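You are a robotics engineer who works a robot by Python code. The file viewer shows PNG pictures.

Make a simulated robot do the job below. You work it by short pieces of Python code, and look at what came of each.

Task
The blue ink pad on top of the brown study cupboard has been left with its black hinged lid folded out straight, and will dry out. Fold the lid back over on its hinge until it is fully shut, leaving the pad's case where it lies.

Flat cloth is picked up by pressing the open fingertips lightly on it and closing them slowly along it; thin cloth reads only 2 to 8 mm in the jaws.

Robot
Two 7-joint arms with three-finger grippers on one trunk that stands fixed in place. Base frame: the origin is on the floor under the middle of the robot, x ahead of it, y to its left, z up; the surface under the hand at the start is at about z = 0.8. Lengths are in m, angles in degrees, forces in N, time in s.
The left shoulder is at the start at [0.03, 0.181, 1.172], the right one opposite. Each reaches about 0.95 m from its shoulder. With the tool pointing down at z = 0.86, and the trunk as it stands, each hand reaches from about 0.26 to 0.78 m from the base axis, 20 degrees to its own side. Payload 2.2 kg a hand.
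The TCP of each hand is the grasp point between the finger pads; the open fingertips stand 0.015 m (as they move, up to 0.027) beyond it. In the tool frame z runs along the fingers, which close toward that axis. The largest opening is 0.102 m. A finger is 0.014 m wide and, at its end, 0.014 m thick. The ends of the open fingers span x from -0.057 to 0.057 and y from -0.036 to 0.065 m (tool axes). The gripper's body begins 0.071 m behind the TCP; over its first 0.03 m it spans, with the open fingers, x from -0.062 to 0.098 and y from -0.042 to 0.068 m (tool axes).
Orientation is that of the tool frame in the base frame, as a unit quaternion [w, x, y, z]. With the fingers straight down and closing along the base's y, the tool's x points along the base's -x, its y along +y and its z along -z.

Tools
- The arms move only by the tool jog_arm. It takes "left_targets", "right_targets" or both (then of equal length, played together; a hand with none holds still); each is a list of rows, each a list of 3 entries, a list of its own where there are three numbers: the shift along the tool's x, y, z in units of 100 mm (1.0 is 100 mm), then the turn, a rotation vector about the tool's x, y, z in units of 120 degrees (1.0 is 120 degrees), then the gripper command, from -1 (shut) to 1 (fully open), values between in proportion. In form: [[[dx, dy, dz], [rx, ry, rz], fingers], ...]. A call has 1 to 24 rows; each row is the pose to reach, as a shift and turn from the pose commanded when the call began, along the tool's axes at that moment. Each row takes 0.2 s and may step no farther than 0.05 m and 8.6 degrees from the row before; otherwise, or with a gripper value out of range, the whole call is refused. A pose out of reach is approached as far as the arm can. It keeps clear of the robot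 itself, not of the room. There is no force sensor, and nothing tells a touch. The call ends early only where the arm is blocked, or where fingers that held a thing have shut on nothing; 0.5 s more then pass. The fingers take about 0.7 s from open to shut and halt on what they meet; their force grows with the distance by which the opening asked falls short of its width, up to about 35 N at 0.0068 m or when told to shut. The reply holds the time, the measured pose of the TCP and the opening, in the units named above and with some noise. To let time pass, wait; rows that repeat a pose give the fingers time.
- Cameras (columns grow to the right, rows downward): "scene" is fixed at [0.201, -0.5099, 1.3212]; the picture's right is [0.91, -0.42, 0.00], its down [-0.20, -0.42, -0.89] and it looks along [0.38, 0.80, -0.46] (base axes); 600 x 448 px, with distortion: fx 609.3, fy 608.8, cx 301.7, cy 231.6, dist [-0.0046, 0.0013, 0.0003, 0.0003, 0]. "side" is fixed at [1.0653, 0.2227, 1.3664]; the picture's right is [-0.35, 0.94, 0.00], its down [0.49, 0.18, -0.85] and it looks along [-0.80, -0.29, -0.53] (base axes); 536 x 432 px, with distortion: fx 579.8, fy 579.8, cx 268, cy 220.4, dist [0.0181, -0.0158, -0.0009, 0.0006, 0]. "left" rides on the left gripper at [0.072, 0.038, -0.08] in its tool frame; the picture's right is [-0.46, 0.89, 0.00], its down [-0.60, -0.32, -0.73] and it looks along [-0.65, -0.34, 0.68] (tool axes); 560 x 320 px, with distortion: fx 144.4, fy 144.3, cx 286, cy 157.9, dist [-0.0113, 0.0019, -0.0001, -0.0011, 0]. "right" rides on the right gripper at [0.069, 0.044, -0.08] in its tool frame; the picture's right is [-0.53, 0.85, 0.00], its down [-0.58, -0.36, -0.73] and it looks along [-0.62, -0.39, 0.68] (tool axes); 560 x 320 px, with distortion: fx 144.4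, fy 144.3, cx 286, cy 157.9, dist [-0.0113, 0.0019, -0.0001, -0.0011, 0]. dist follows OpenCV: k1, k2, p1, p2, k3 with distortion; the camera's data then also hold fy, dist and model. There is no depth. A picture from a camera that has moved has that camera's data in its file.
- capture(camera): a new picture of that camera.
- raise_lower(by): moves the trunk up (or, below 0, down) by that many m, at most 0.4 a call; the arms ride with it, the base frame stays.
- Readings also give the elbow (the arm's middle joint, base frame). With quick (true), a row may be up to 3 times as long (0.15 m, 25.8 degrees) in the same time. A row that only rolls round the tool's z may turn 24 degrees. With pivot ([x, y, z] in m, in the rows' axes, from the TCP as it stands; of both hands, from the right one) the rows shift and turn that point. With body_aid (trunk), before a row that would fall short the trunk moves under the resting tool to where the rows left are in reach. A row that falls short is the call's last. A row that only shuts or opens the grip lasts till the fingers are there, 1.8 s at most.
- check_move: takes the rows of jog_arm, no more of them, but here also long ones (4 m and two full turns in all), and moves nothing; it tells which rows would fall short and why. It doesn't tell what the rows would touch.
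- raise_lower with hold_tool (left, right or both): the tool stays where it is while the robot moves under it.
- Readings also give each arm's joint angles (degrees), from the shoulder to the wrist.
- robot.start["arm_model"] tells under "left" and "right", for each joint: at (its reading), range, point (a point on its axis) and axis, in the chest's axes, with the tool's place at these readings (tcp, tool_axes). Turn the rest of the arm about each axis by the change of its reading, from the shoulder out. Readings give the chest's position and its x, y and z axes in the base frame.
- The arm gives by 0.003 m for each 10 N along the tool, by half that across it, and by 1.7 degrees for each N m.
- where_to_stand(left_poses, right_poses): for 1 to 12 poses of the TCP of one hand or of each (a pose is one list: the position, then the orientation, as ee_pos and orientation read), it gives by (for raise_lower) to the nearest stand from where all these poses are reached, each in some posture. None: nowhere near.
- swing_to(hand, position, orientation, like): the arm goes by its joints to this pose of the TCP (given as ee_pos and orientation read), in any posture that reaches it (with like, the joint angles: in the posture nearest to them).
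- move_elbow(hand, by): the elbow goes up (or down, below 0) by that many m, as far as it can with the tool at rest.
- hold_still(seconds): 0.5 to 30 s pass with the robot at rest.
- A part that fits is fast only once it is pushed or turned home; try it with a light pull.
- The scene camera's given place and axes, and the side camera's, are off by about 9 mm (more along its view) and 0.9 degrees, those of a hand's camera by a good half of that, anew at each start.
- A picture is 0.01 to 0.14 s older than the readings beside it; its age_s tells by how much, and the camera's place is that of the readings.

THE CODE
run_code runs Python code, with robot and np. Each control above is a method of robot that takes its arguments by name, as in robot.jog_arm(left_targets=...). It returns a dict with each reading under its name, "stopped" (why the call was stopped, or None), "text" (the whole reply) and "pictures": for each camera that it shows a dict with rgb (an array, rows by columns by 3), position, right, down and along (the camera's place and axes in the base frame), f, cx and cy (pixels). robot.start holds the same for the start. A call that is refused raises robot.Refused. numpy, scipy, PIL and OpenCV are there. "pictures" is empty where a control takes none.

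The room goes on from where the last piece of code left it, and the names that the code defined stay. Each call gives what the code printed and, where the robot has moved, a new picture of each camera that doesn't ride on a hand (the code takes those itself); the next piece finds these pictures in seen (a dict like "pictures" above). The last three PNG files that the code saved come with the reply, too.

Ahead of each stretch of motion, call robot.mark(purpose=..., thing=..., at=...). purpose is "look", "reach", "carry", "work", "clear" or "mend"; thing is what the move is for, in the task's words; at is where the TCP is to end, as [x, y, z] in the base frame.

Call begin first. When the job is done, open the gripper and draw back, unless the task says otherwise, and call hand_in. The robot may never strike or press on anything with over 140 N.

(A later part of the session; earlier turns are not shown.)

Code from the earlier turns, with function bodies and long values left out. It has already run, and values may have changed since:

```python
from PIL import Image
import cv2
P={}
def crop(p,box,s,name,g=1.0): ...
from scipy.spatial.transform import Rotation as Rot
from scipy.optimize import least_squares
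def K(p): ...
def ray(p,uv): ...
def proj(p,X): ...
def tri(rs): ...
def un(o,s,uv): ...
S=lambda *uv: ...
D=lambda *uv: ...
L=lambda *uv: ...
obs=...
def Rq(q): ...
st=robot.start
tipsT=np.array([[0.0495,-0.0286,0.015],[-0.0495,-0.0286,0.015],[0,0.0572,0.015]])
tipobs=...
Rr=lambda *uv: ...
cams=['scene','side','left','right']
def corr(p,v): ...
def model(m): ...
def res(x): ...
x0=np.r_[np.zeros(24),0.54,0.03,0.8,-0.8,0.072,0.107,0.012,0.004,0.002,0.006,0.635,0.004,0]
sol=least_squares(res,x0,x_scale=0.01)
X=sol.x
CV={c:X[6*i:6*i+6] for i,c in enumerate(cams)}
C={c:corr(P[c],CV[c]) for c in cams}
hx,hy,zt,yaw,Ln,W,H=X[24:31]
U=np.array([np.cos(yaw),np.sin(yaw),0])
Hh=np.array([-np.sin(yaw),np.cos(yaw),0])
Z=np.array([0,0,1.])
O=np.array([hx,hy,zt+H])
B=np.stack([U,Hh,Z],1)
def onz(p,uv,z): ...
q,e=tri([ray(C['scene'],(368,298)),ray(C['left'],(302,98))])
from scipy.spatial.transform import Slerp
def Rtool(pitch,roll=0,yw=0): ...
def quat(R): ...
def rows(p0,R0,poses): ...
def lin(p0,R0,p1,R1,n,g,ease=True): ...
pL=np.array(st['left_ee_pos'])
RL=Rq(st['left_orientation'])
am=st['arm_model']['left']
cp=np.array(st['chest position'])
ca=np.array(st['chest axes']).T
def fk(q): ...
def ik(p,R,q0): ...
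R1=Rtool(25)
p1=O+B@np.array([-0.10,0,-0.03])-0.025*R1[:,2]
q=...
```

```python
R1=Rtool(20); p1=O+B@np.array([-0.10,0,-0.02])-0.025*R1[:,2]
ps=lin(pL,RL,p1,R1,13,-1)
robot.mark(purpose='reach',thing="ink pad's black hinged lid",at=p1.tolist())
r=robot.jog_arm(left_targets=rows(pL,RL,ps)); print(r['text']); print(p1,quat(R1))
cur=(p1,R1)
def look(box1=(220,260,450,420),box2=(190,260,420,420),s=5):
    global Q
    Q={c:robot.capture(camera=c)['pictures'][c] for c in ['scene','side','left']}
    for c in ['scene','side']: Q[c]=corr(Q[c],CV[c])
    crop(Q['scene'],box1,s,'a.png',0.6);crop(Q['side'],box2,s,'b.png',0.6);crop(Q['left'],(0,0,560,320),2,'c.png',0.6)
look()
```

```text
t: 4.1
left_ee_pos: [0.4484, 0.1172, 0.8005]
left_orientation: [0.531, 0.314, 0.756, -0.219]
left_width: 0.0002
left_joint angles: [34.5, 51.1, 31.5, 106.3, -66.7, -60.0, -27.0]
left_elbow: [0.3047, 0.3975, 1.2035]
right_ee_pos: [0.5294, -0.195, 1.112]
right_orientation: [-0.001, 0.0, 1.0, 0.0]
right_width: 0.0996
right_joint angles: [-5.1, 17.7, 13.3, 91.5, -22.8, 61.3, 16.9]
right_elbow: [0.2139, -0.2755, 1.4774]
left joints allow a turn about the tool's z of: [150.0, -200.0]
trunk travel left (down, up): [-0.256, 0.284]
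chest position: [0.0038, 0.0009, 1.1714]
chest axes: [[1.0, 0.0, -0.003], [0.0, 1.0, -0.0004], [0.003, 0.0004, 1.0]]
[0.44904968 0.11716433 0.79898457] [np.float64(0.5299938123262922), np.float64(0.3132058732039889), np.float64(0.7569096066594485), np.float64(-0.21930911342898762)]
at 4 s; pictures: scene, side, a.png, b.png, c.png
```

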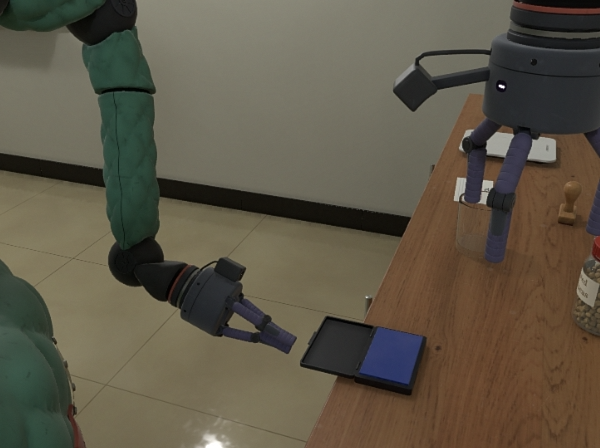

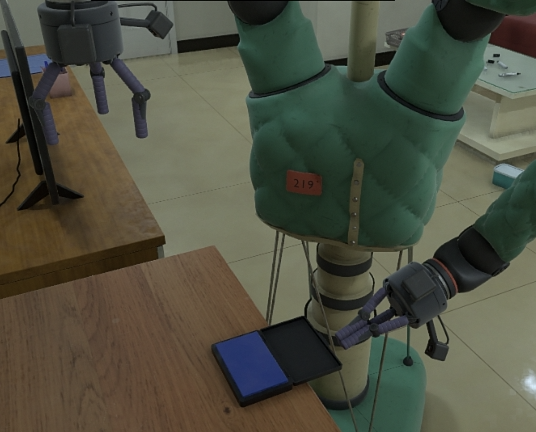

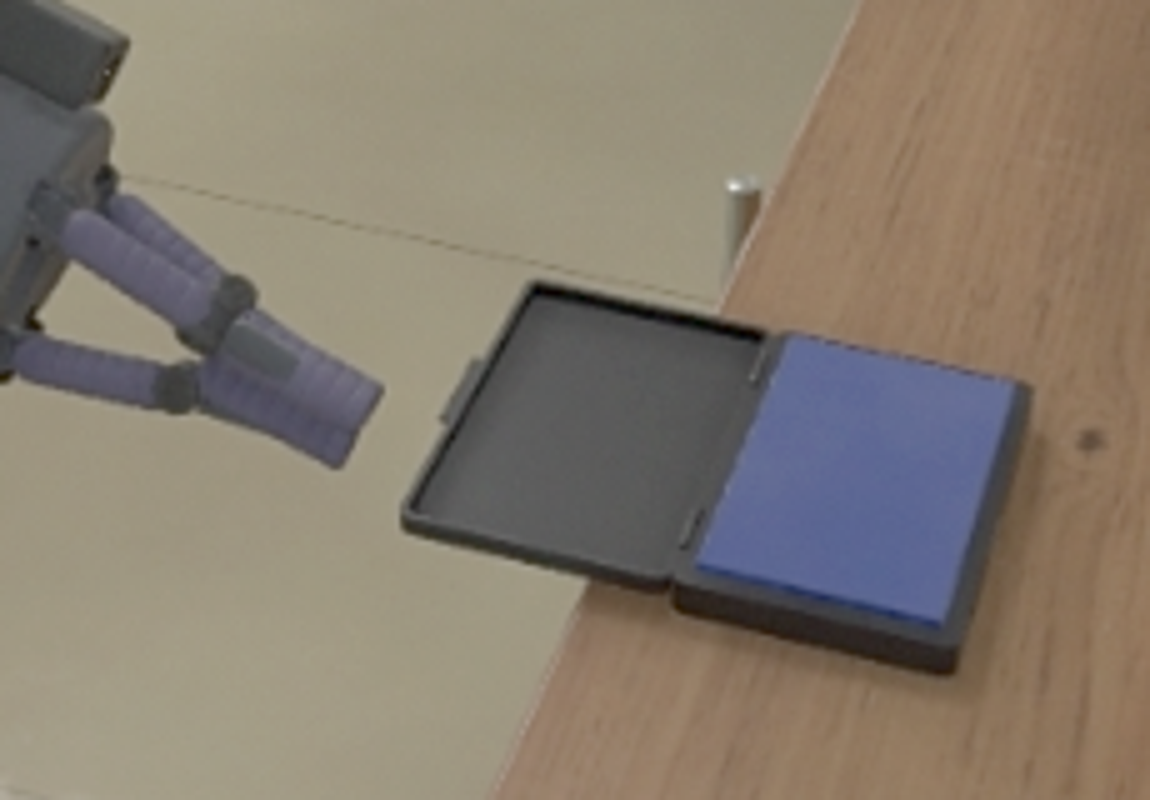

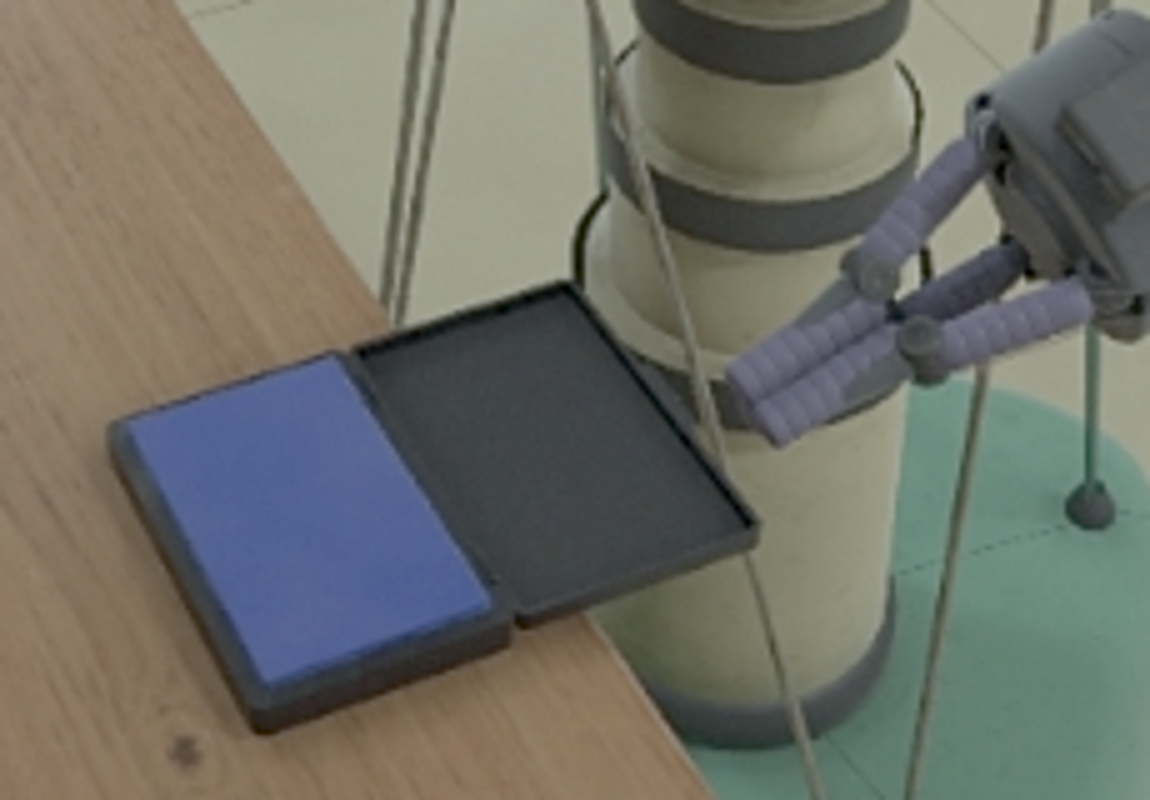

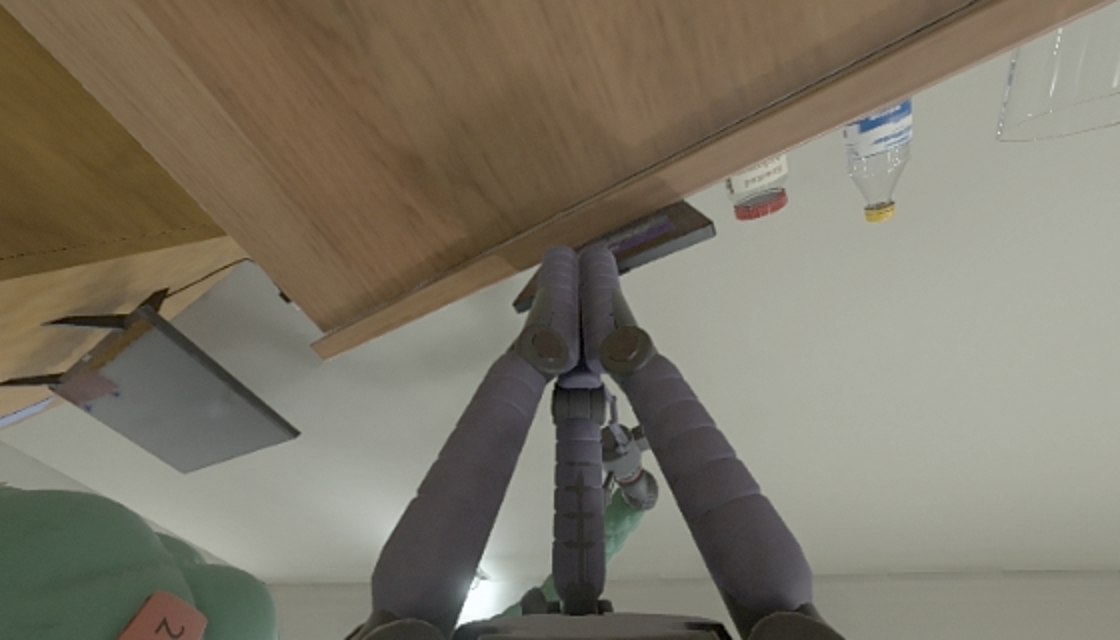

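```python
A=lambda *uv:un((220,260),5,uv); Bb=lambda *uv:un((190,260),5,uv)
pm=np.array(r['left_ee_pos']);Rm=Rq(r['left_orientation'])
for a,b in [((370,410),(738,382)),((362,425),(754,407))]:
    q,e=tri([ray(Q['scene'],A(*a)),ray(Q['side'],Bb(*b))]);print(((q-pm)@Rm).round(4),np.round(e,4),((q-O)@B).round(4))
def fingpts(zt_=0.025,rc=0.0075):
    a=np.linspace(0,2*np.pi,24,endpoint=False)
    return np.vstack([np.stack([rc*np.cos(f)+.007*np.cos(a),rc*np.sin(f)+.007*np.sin(a),0*a+zt_],1) for f in np.radians([90,-30,210])])
def lidpts(th):
    t=np.radians(th);d=np.cos(t)*U+np.sin(t)*Z;n=-np.sin(t)*U+np.cos(t)*Z
    return [np.array([O+a*d+b*Hh+k*n for a,b in [(0,-W/2),(Ln,-W/2),(Ln,W/2),(0,W/2)]]) for k in (0,0.0062)]
def overlay(r,th,zt_=0.025,boxes={'scene':(220,260,450,420),'side':(190,260,420,420)},s=5):
    pm=np.array(r['left_ee_pos']);Rm=Rq(r['left_orientation'])
    for c,nm in [('scene','a.png'),('side','b.png')]:
        b=boxes[c];crop(Q[c],b,s,nm,0.6);im=np.array(Image.open(nm))
        f=lambda X:((proj(Q[c],X)-b[:2]+.5)*s).astype(np.int32)
        for q in f(pm+fingpts(zt_)@Rm.T): cv2.circle(im,tuple(map(int,q)),1,(255,0,0),-1)
        for l in lidpts(th):
            for q in f(l): cv2.circle(im,tuple(map(int,q)),2,(0,255,0),-1)
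        M=model(X[24:])
        for k in M:
            if k[0] in 'bc': cv2.circle(im,tuple(map(int,f(M[k])[0])),2,(255,255,0),-1)
        Image.fromarray(im).save(nm)
overlay(r,180)
```

```text
[-0.0088 -0.0046  0.0242] [0.0007 0.0007] [-0.0982 -0.005  -0.0099]
[ 0.0003 -0.0015  0.0236] [0.0008 0.0008] [-0.1019 -0.0019 -0.0182]
at 4 s; pictures: a.png, b.png
```

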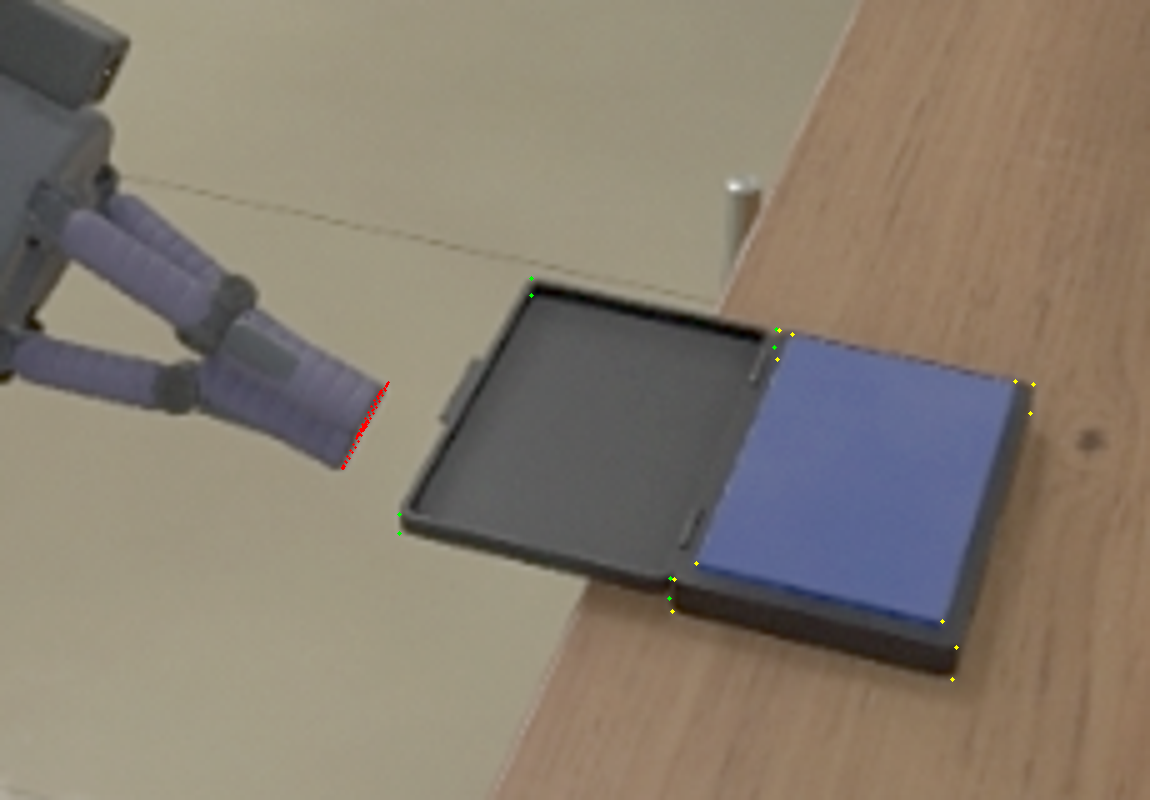

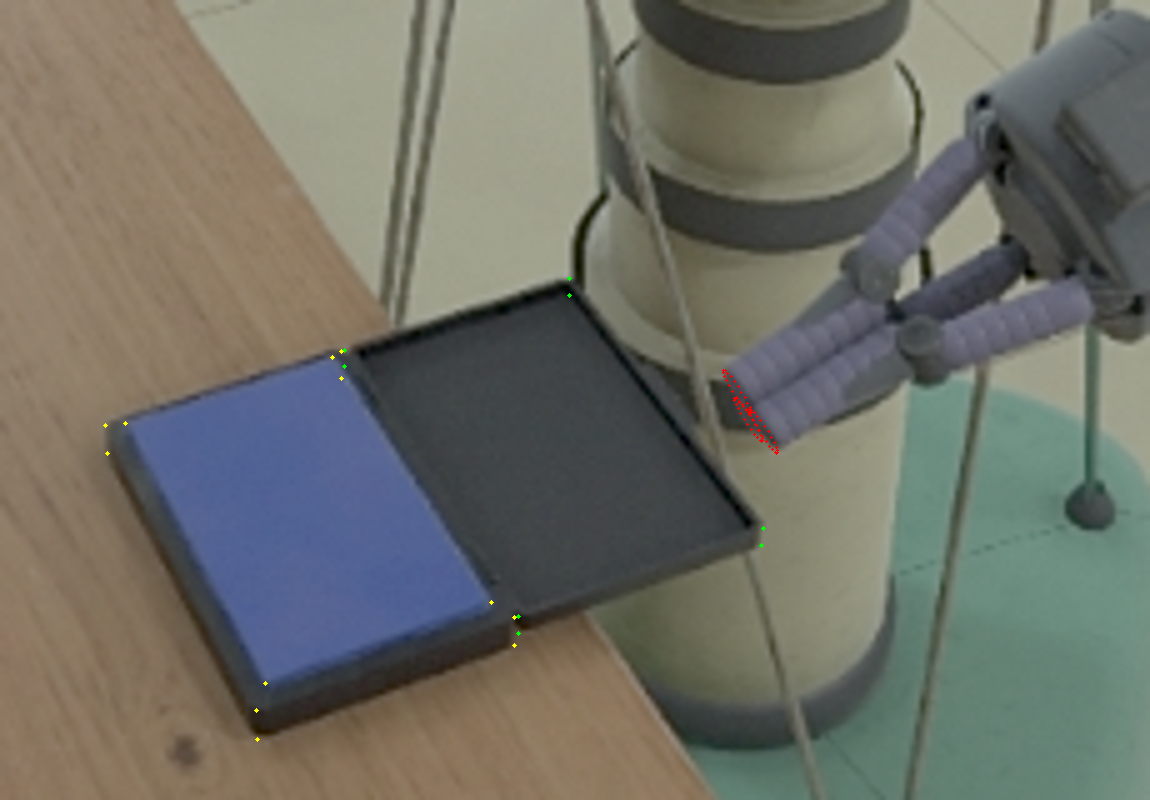

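```python
edge=np.array([-0.0132,0,0.0237])
def arc(th,rad=None,off=0.0062):
    t=np.radians(th);d=np.cos(t)*U+np.sin(t)*Z;n=-np.sin(t)*U+np.cos(t)*Z
    R=Rtool(np.interp(th,[0,165],[88,20]))
    if rad is None: rad=np.interp(th,[0,60,125,180],[0.060,0.060,0.063,0.060])
    return (O+rad*d+off*n-R@edge+0.002*Hh,R,-1)
def at_edge(u,z,R): return (O+u*U+z*Z-R@edge+0.002*Hh,R,-1)
ps=[at_edge(-0.086,-0.013,R1),at_edge(-0.073,-0.018,R1),at_edge(-0.062,-0.019,R1),arc(189)]+[arc(t) for t in [185,181,177,172,166,160,153,146,138,130]]
for p,R,g in ps: print(((p-O)@B).round(4))
robot.mark(purpose='work',thing="ink pad's black hinged lid",at=ps[-1][0].tolist())
r=robot.jog_arm(left_targets=rows(*cur,ps)); print(r['text']); cur=ps[-1][:2]; print(cur[0],quat(cur[1]))
look(); overlay(r,130,0.024)
```

```text
[-0.1128  0.002  -0.0173]
[-0.0998  0.002  -0.0223]
[-0.0888  0.002  -0.0233]
[-0.0851  0.002  -0.0198]
[-0.086   0.002  -0.0157]
[-0.0867  0.002  -0.0115]
[-0.0872  0.002  -0.0073]
[-0.0875  0.002  -0.002 ]
[-0.0872  0.002   0.0044]
[-0.0864  0.002   0.0117]
[-0.0846  0.002   0.0204]
[-0.0819  0.002   0.0288]
[-0.0776  0.002   0.038 ]
[-0.0721  0.002   0.0466]
t: 7.5
left_ee_pos: [0.4861, 0.0811, 0.8574]
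left_orientation: [0.432, 0.338, 0.817, -0.179]
left_width: 0.0002
left_joint angles: [16.4, 37.7, 29.3, 114.2, -46.7, -44.1, -22.1]
left_elbow: [0.3178, 0.3259, 1.319]
right_ee_pos: [0.5294, -0.1953, 1.1119]
right_orientation: [-0.001, 0.0, 1.0, 0.0]
right_width: 0.0996
right_joint angles: [-5.1, 17.7, 13.3, 91.5, -22.9, 61.3, 16.9]
right_elbow: [0.2139, -0.2755, 1.4774]
left joints allow a turn about the tool's z of: [180.0, -190.0]
trunk travel left (down, up): [-0.256, 0.284]
chest position: [0.004, 0.0006, 1.1714]
chest axes: [[1.0, 0.0, -0.0031], [0.0, 1.0, -0.0001], [0.0031, 0.0001, 1.0]]
[0.48684176 0.08225255 0.85701031] [np.float64(0.4307757965311389), np.float64(0.33826058960172867), np.float64(0.8174581376929837), np.float64(-0.17825313395498174)]
at 7 s; pictures: scene, side, c.png, a.png, b.png
```

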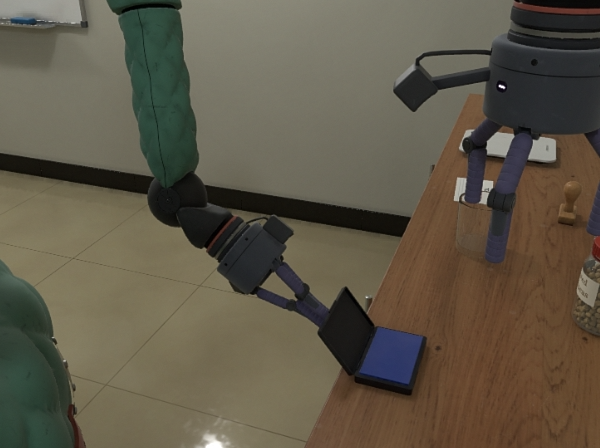

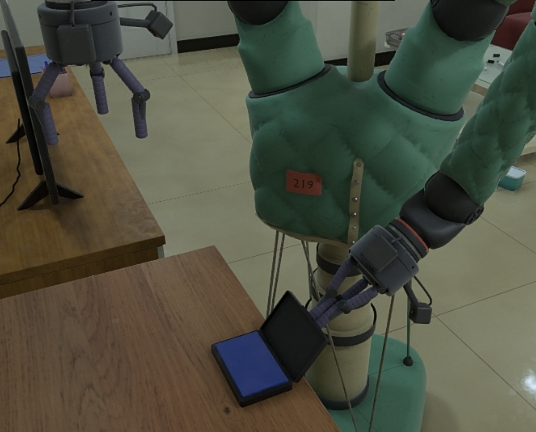

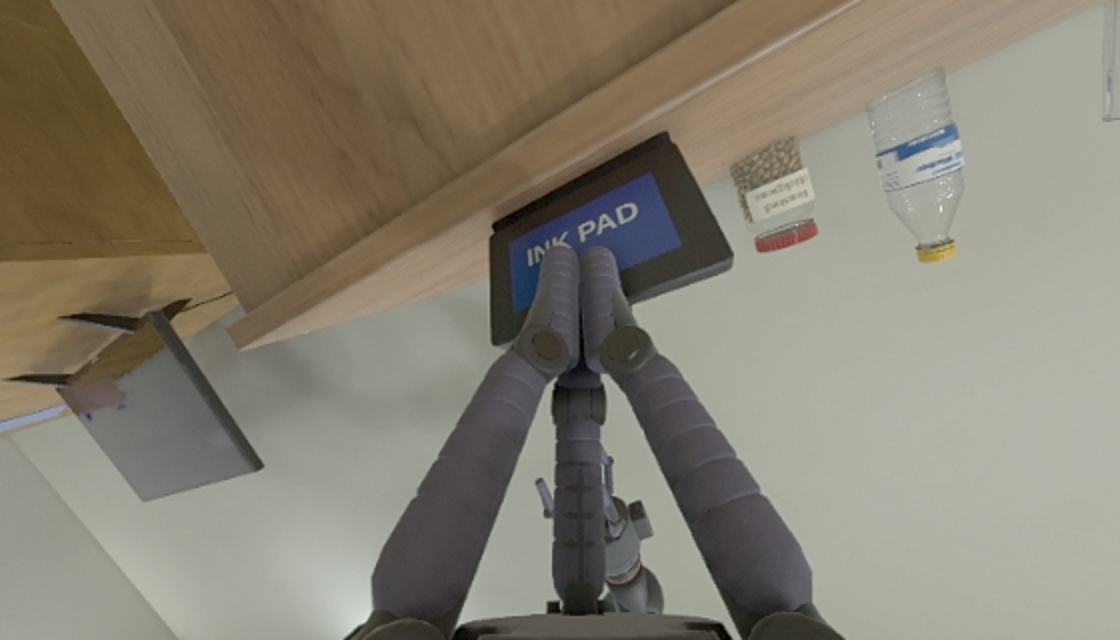

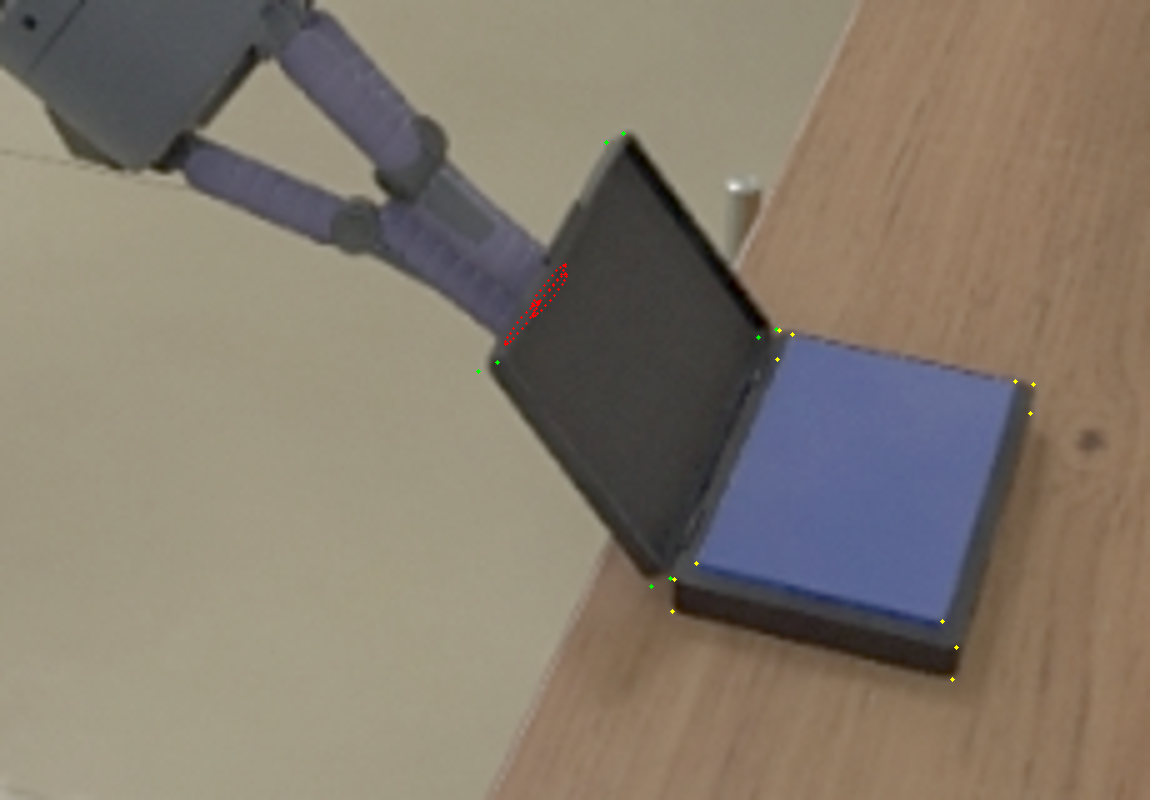

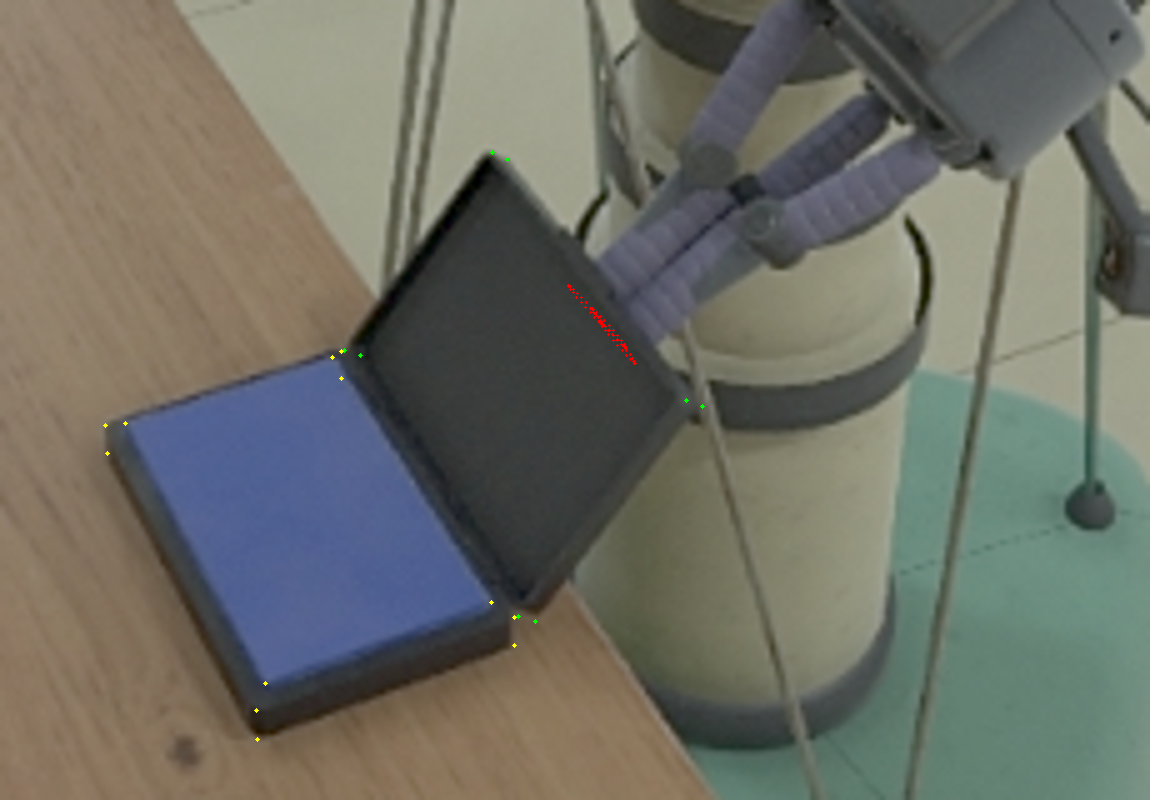

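```python
def arc2(th):
    p,R,g=arc(th,rad=np.interp(th,[0,40,80,130],[0.064,0.061,0.060,0.0627]))
    t=np.radians(th);n=-np.sin(t)*U+np.cos(t)*Z
    gap=((p+fingpts(0.0237)@R.T-O)@n).min()-0.0062
    return (p-min(gap,0)*n,R,g)
ps=[arc2(t) for t in [125,118,110,102,94,86,78,70,62,54,46,38,30,23,17,12]]
robot.mark(purpose='work',thing="ink pad's black hinged lid",at=ps[-1][0].tolist())
r=robot.jog_arm(left_targets=rows(*cur,ps)); print(r['text']); cur=ps[-1][:2]; print(cur[0],quat(cur[1]))
BX={'scene':(320,290,460,410),'side':(180,300,320,420)}
look(); overlay(r,12,0.024,BX,8)
```

```text
t: 11.8
left_ee_pos: [0.5684, -0.0007, 0.8535]
left_orientation: [0.057, 0.381, 0.922, -0.021]
left_width: 0.0002
left_joint angles: [-13.3, 44.8, 31.4, 73.8, -31.1, 32.2, -5.9]
left_elbow: [0.3442, 0.162, 1.3313]
right_ee_pos: [0.529, -0.1972, 1.1116]
right_orientation: [-0.001, 0.0, 1.0, 0.001]
right_width: 0.0996
right_joint angles: [-5.1, 17.6, 13.4, 91.6, -22.9, 61.2, 16.9]
right_elbow: [0.2159, -0.2721, 1.4802]
left joints allow a turn about the tool's z of: [170.0, -180.0]
trunk travel left (down, up): [-0.256, 0.284]
chest position: [0.0042, -0.0011, 1.171]
chest axes: [[1.0, 0.0, -0.0035], [0.0, 1.0, 0.0007], [0.0035, -0.0007, 1.0]]
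[ 5.69306132e-01 -9.42065235e-05  8.51573130e-01] [np.float64(0.055970811553982806), np.float64(0.3816516717979011), np.float64(0.9223192842023346), np.float64(-0.023160476168442176)]
at 12 s; pictures: scene, side, c.png, a.png, b.png
```

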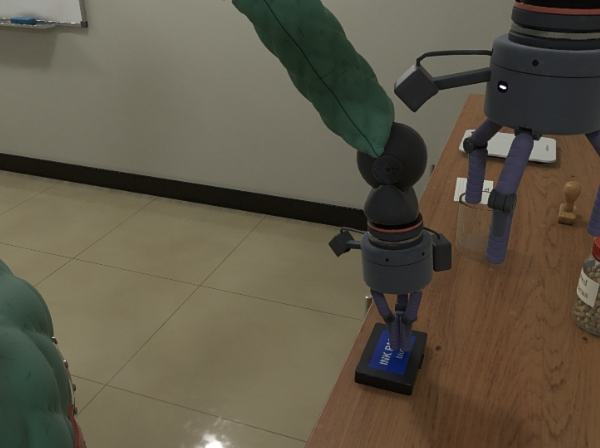

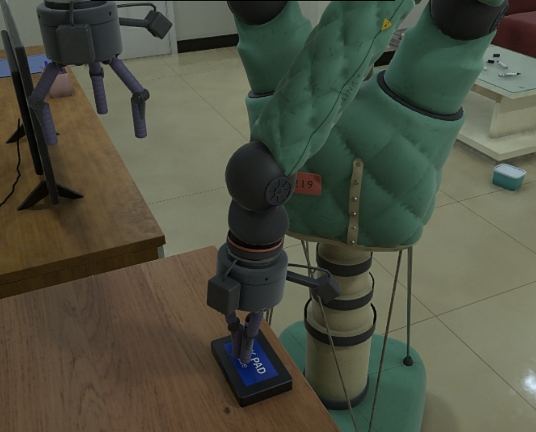

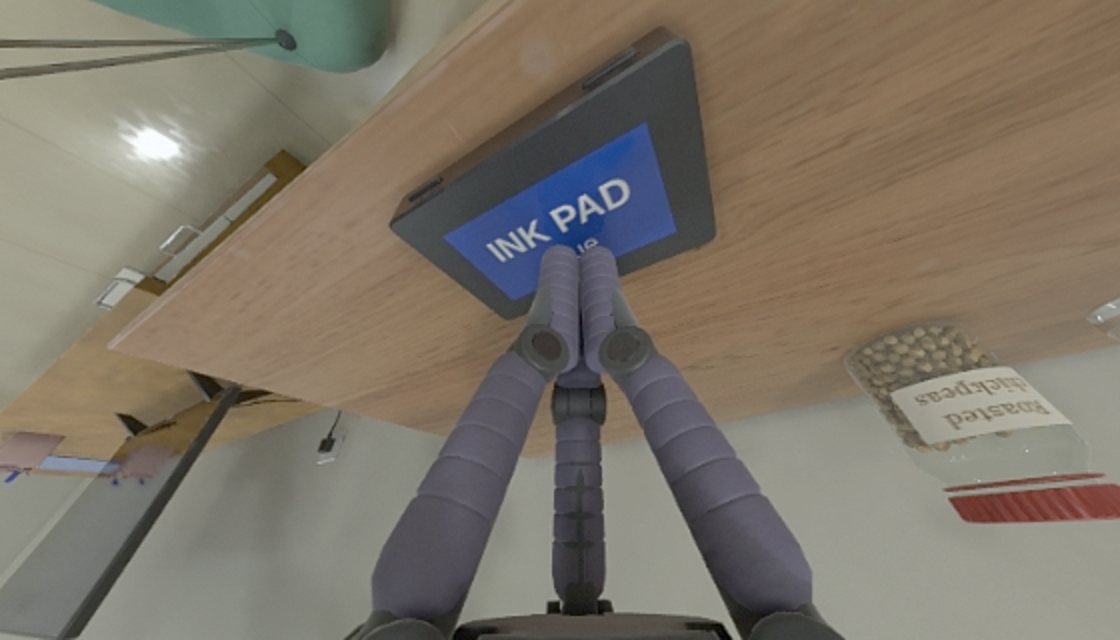

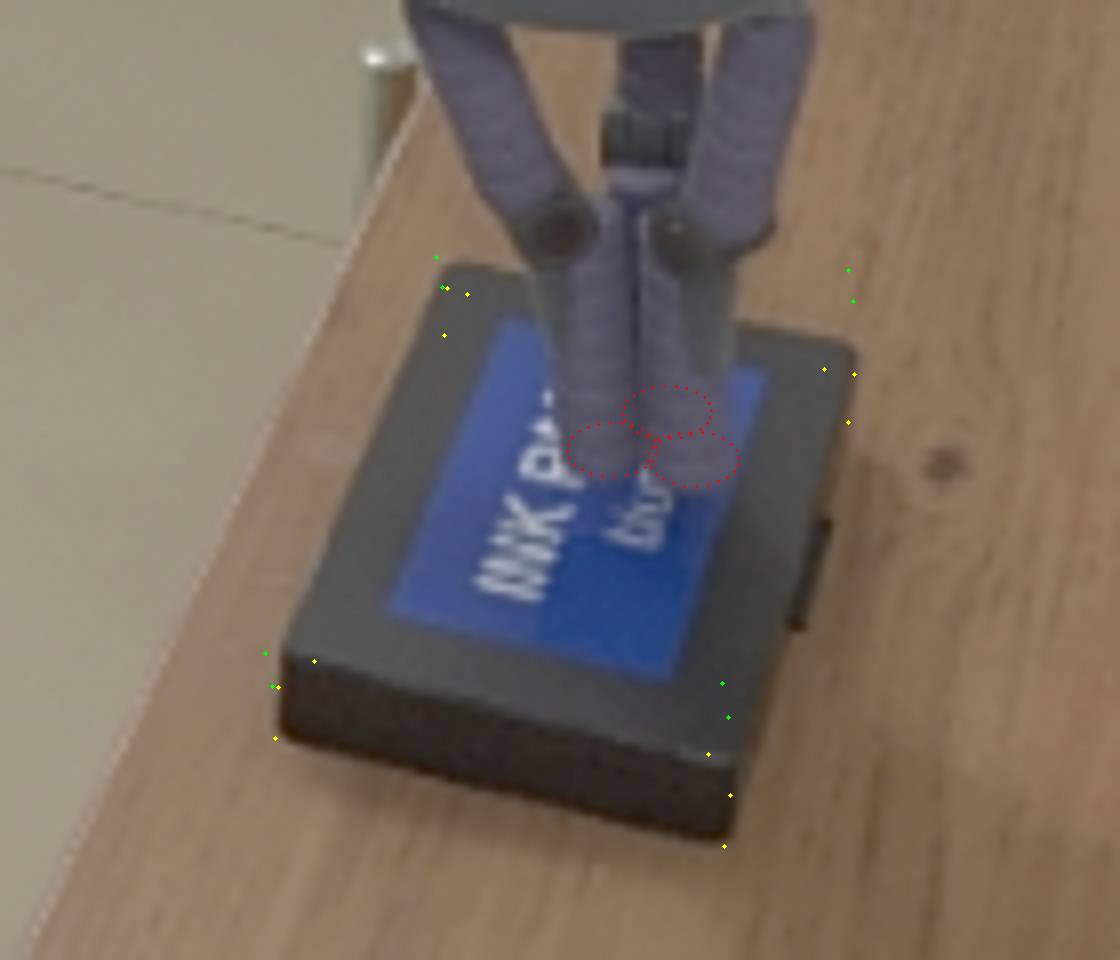

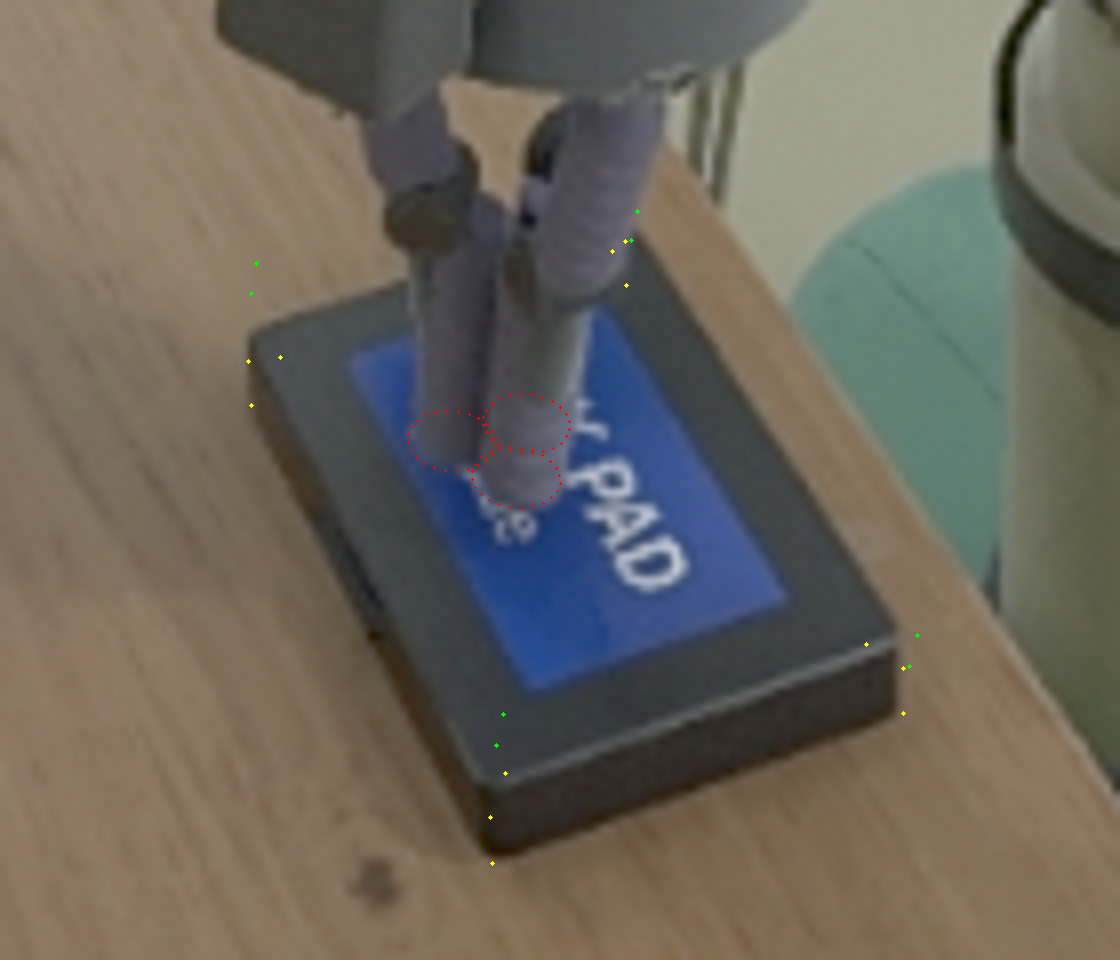

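```python
av={c:np.mean([robot.capture(camera=c)['pictures'][c]['rgb'].astype(float) for _ in range(6)],0) for c in ['scene','side']}
for c,b,nm in [('scene',(348,355,428,402),'a.png'),('side',(222,365,302,412),'b.png')]:
    a=np.clip(av[c]/90,0,1)**0.8*255
    im=np.array(Image.fromarray(a.astype(np.uint8)).crop(b).resize((80*15,47*15),Image.BICUBIC))
    for l in lidpts(0):
        for q in (proj(Q[c],l)-b[:2]+.5)*15: cv2.circle(im,tuple(map(int,q)),3,(0,255,0),-1)
    Image.fromarray(im).save(nm)
from scipy.ndimage import map_coordinates
zs=np.arange(-0.016,0.0121,0.0001)
for c,s in [('scene',-1),('side',1)]:
    g=av[c].mean(2)
    for u in [0.012,0.024,0.036,0.048,0.060]:
        pr=np.mean([map_coordinates(g,proj(Q[c],O+(u+du)*U+s*W/2*Hh+zs[:,None]*Z)[:,::-1].T,order=3) for du in np.linspace(-.006,.006,13)],0)
        d=np.gradient(pr); lo=zs[np.argmin(np.where(zs<-0.004,d,0))]; hi=zs[np.argmax(np.where(zs>0,d,0))]
        print(c,u,round(lo*1000,1),round(hi*1000,1),round((hi-lo)*1000,1))
```

```text
scene 0.012 -10.5 7.2 17.7
scene 0.024 -10.5 6.0 16.5
scene 0.036 -10.6 6.2 16.8
scene 0.048 -10.6 5.6 16.2
scene 0.06 -10.8 5.1 15.9
side 0.012 -10.6 5.1 15.7
side 0.024 -10.6 5.1 15.7
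side 0.036 -10.6 5.1 15.7
side 0.048 -10.6 5.1 15.7
side 0.06 -10.7 5.0 15.7
at 12 s; pictures: a.png, b.png
```

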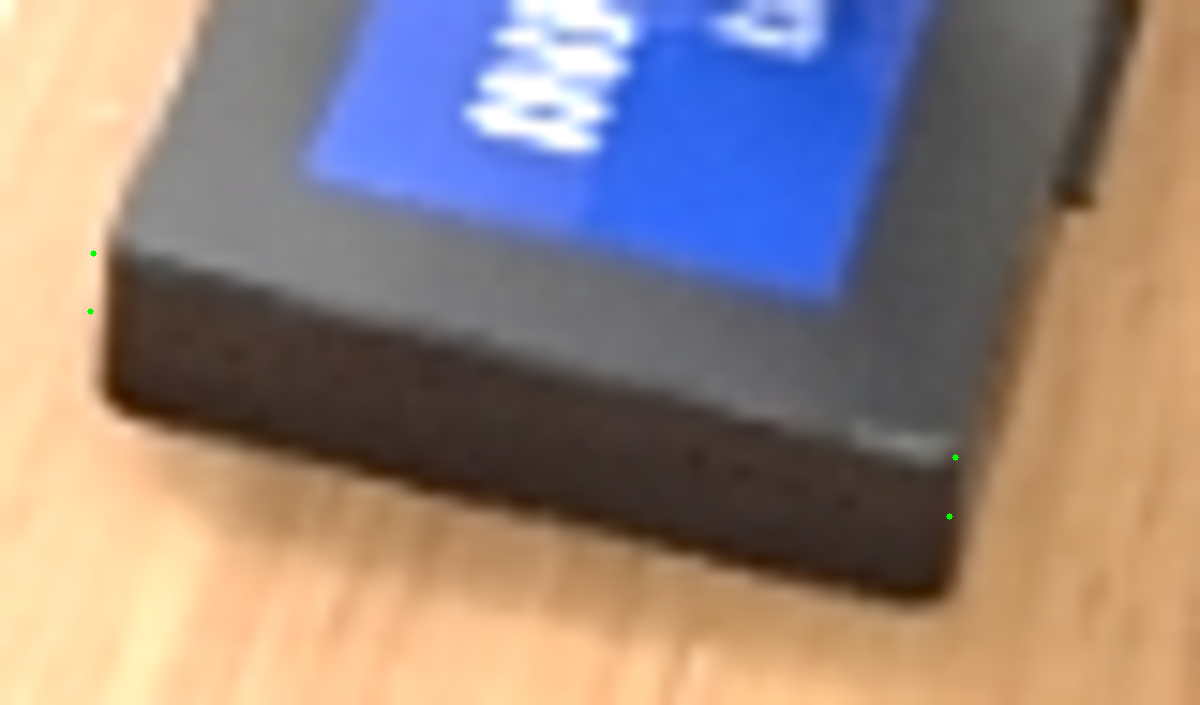

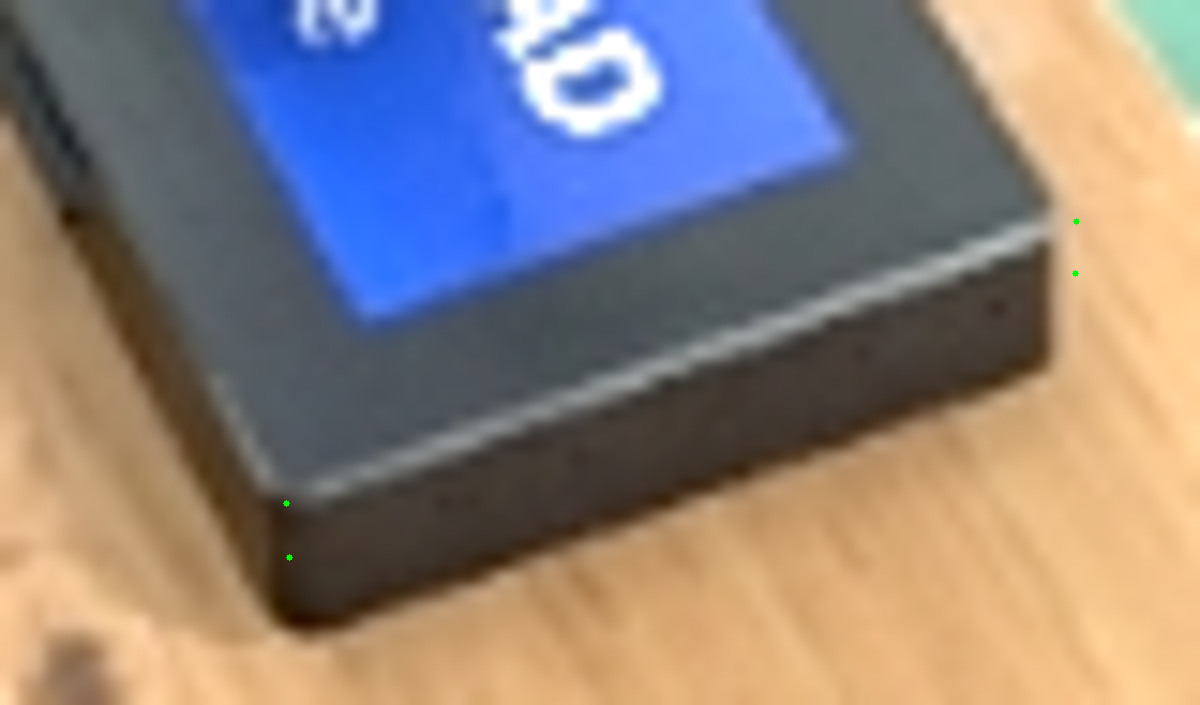

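```python
p2=cur[0]+0.13*Z-0.05*U
ps=lin(cur[0],cur[1],p2,cur[1],6,1)
ps[0]=(ps[0][0],ps[0][1],-1)
robot.mark(purpose='clear',thing="ink pad's black hinged lid",at=p2.tolist())
r=robot.jog_arm(left_targets=rows(*cur,ps)); print(r['text']); cur=ps[-1][:2]
look(); overlay(r,0,0.024,BX,8)
```

```text
t: 13.4
left_ee_pos: [0.5316, 0.0347, 0.9835]
left_orientation: [0.056, 0.381, 0.923, -0.023]
left_width: 0.1001
left_joint angles: [-15.5, 25.5, 29.5, 87.4, -25.5, 39.4, -10.2]
left_elbow: [0.2753, 0.1999, 1.4291]
right_ee_pos: [0.5288, -0.197, 1.1116]
right_orientation: [-0.001, 0.0, 1.0, 0.001]
right_width: 0.0996
right_joint angles: [-5.1, 17.7, 13.3, 91.5, -22.9, 61.3, 16.9]
right_elbow: [0.2159, -0.2721, 1.4802]
left joints allow a turn about the tool's z of: [160.0, -180.0]
trunk travel left (down, up): [-0.256, 0.284]
chest position: [0.0037, -0.0009, 1.171]
chest axes: [[1.0, 0.0, -0.003], [0.0, 1.0, 0.0005], [0.003, -0.0005, 1.0]]
at 13 s; pictures: scene, side, c.png, a.png, b.png
```

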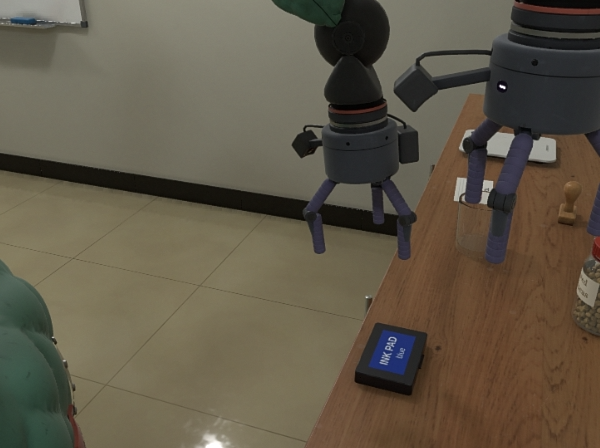

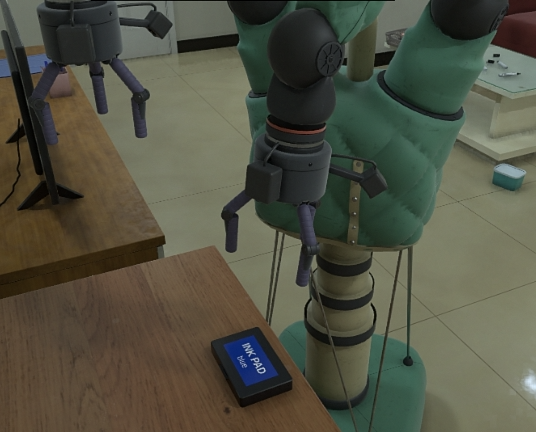

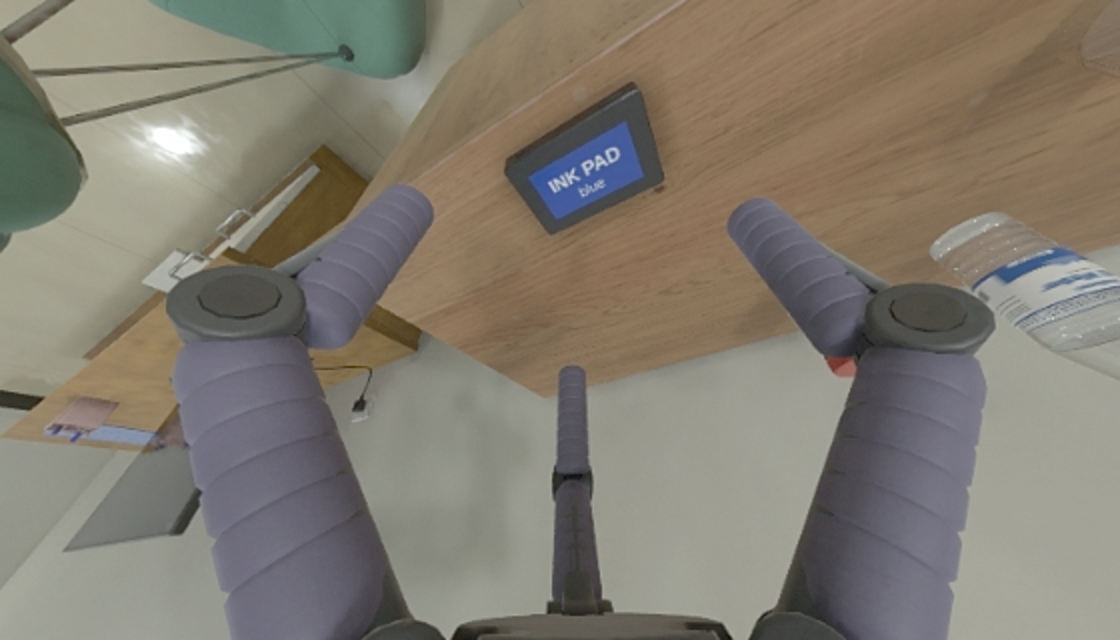

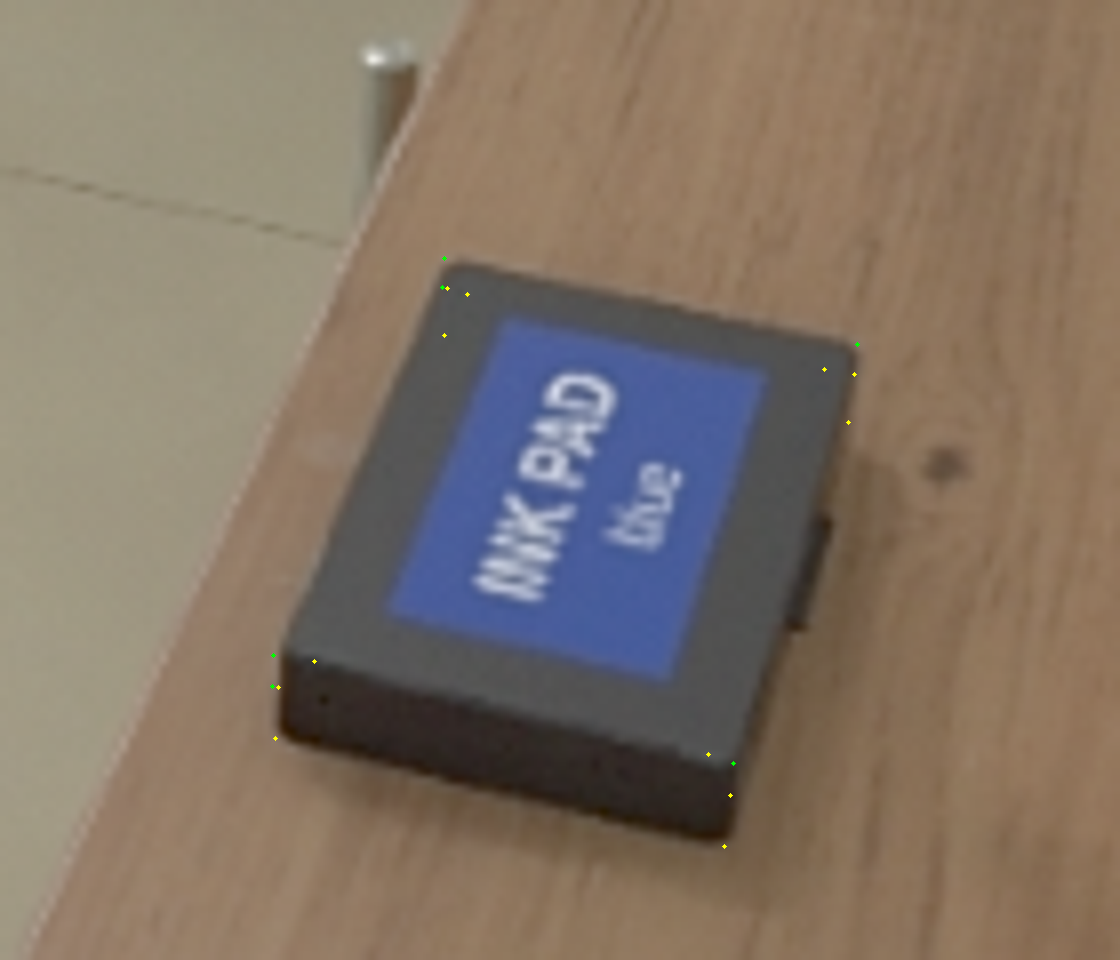

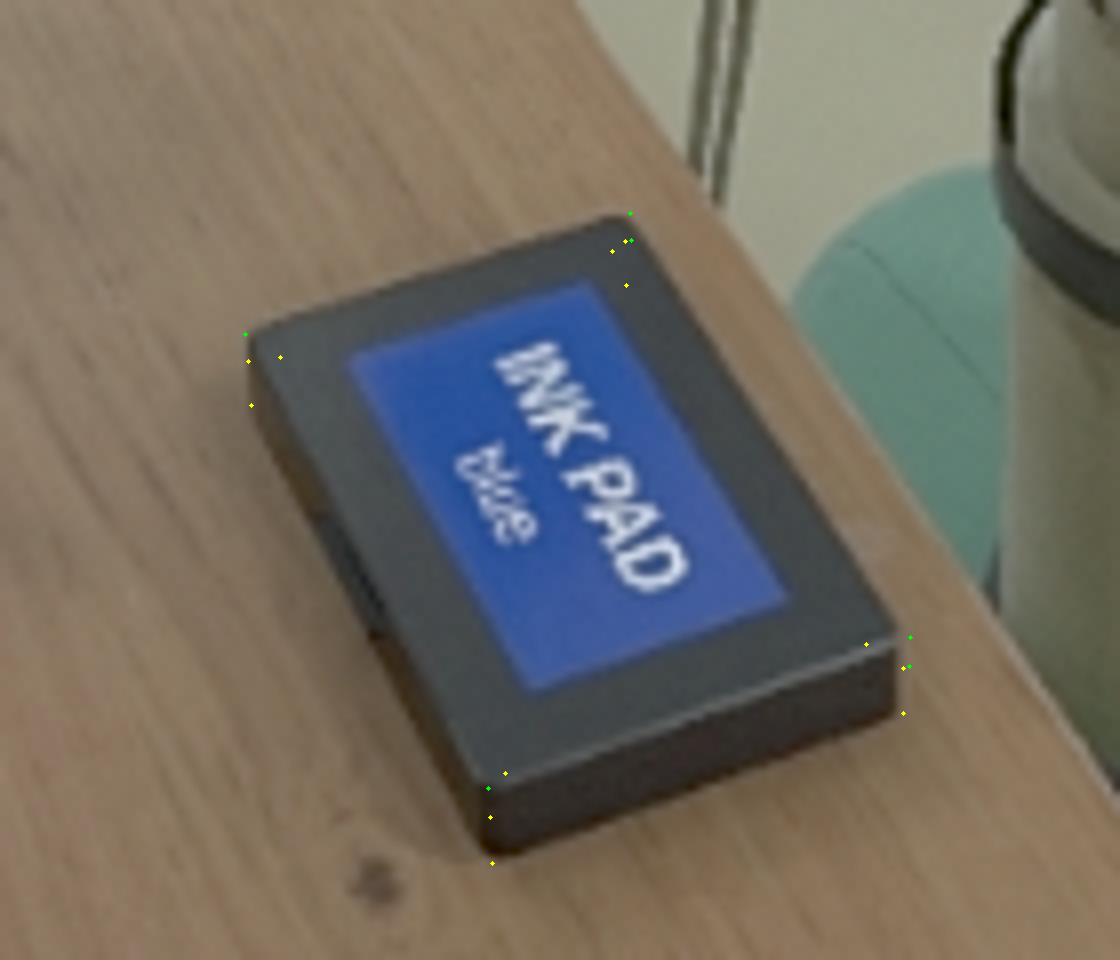

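Request:
hand_in()

```text
Handed in.
```

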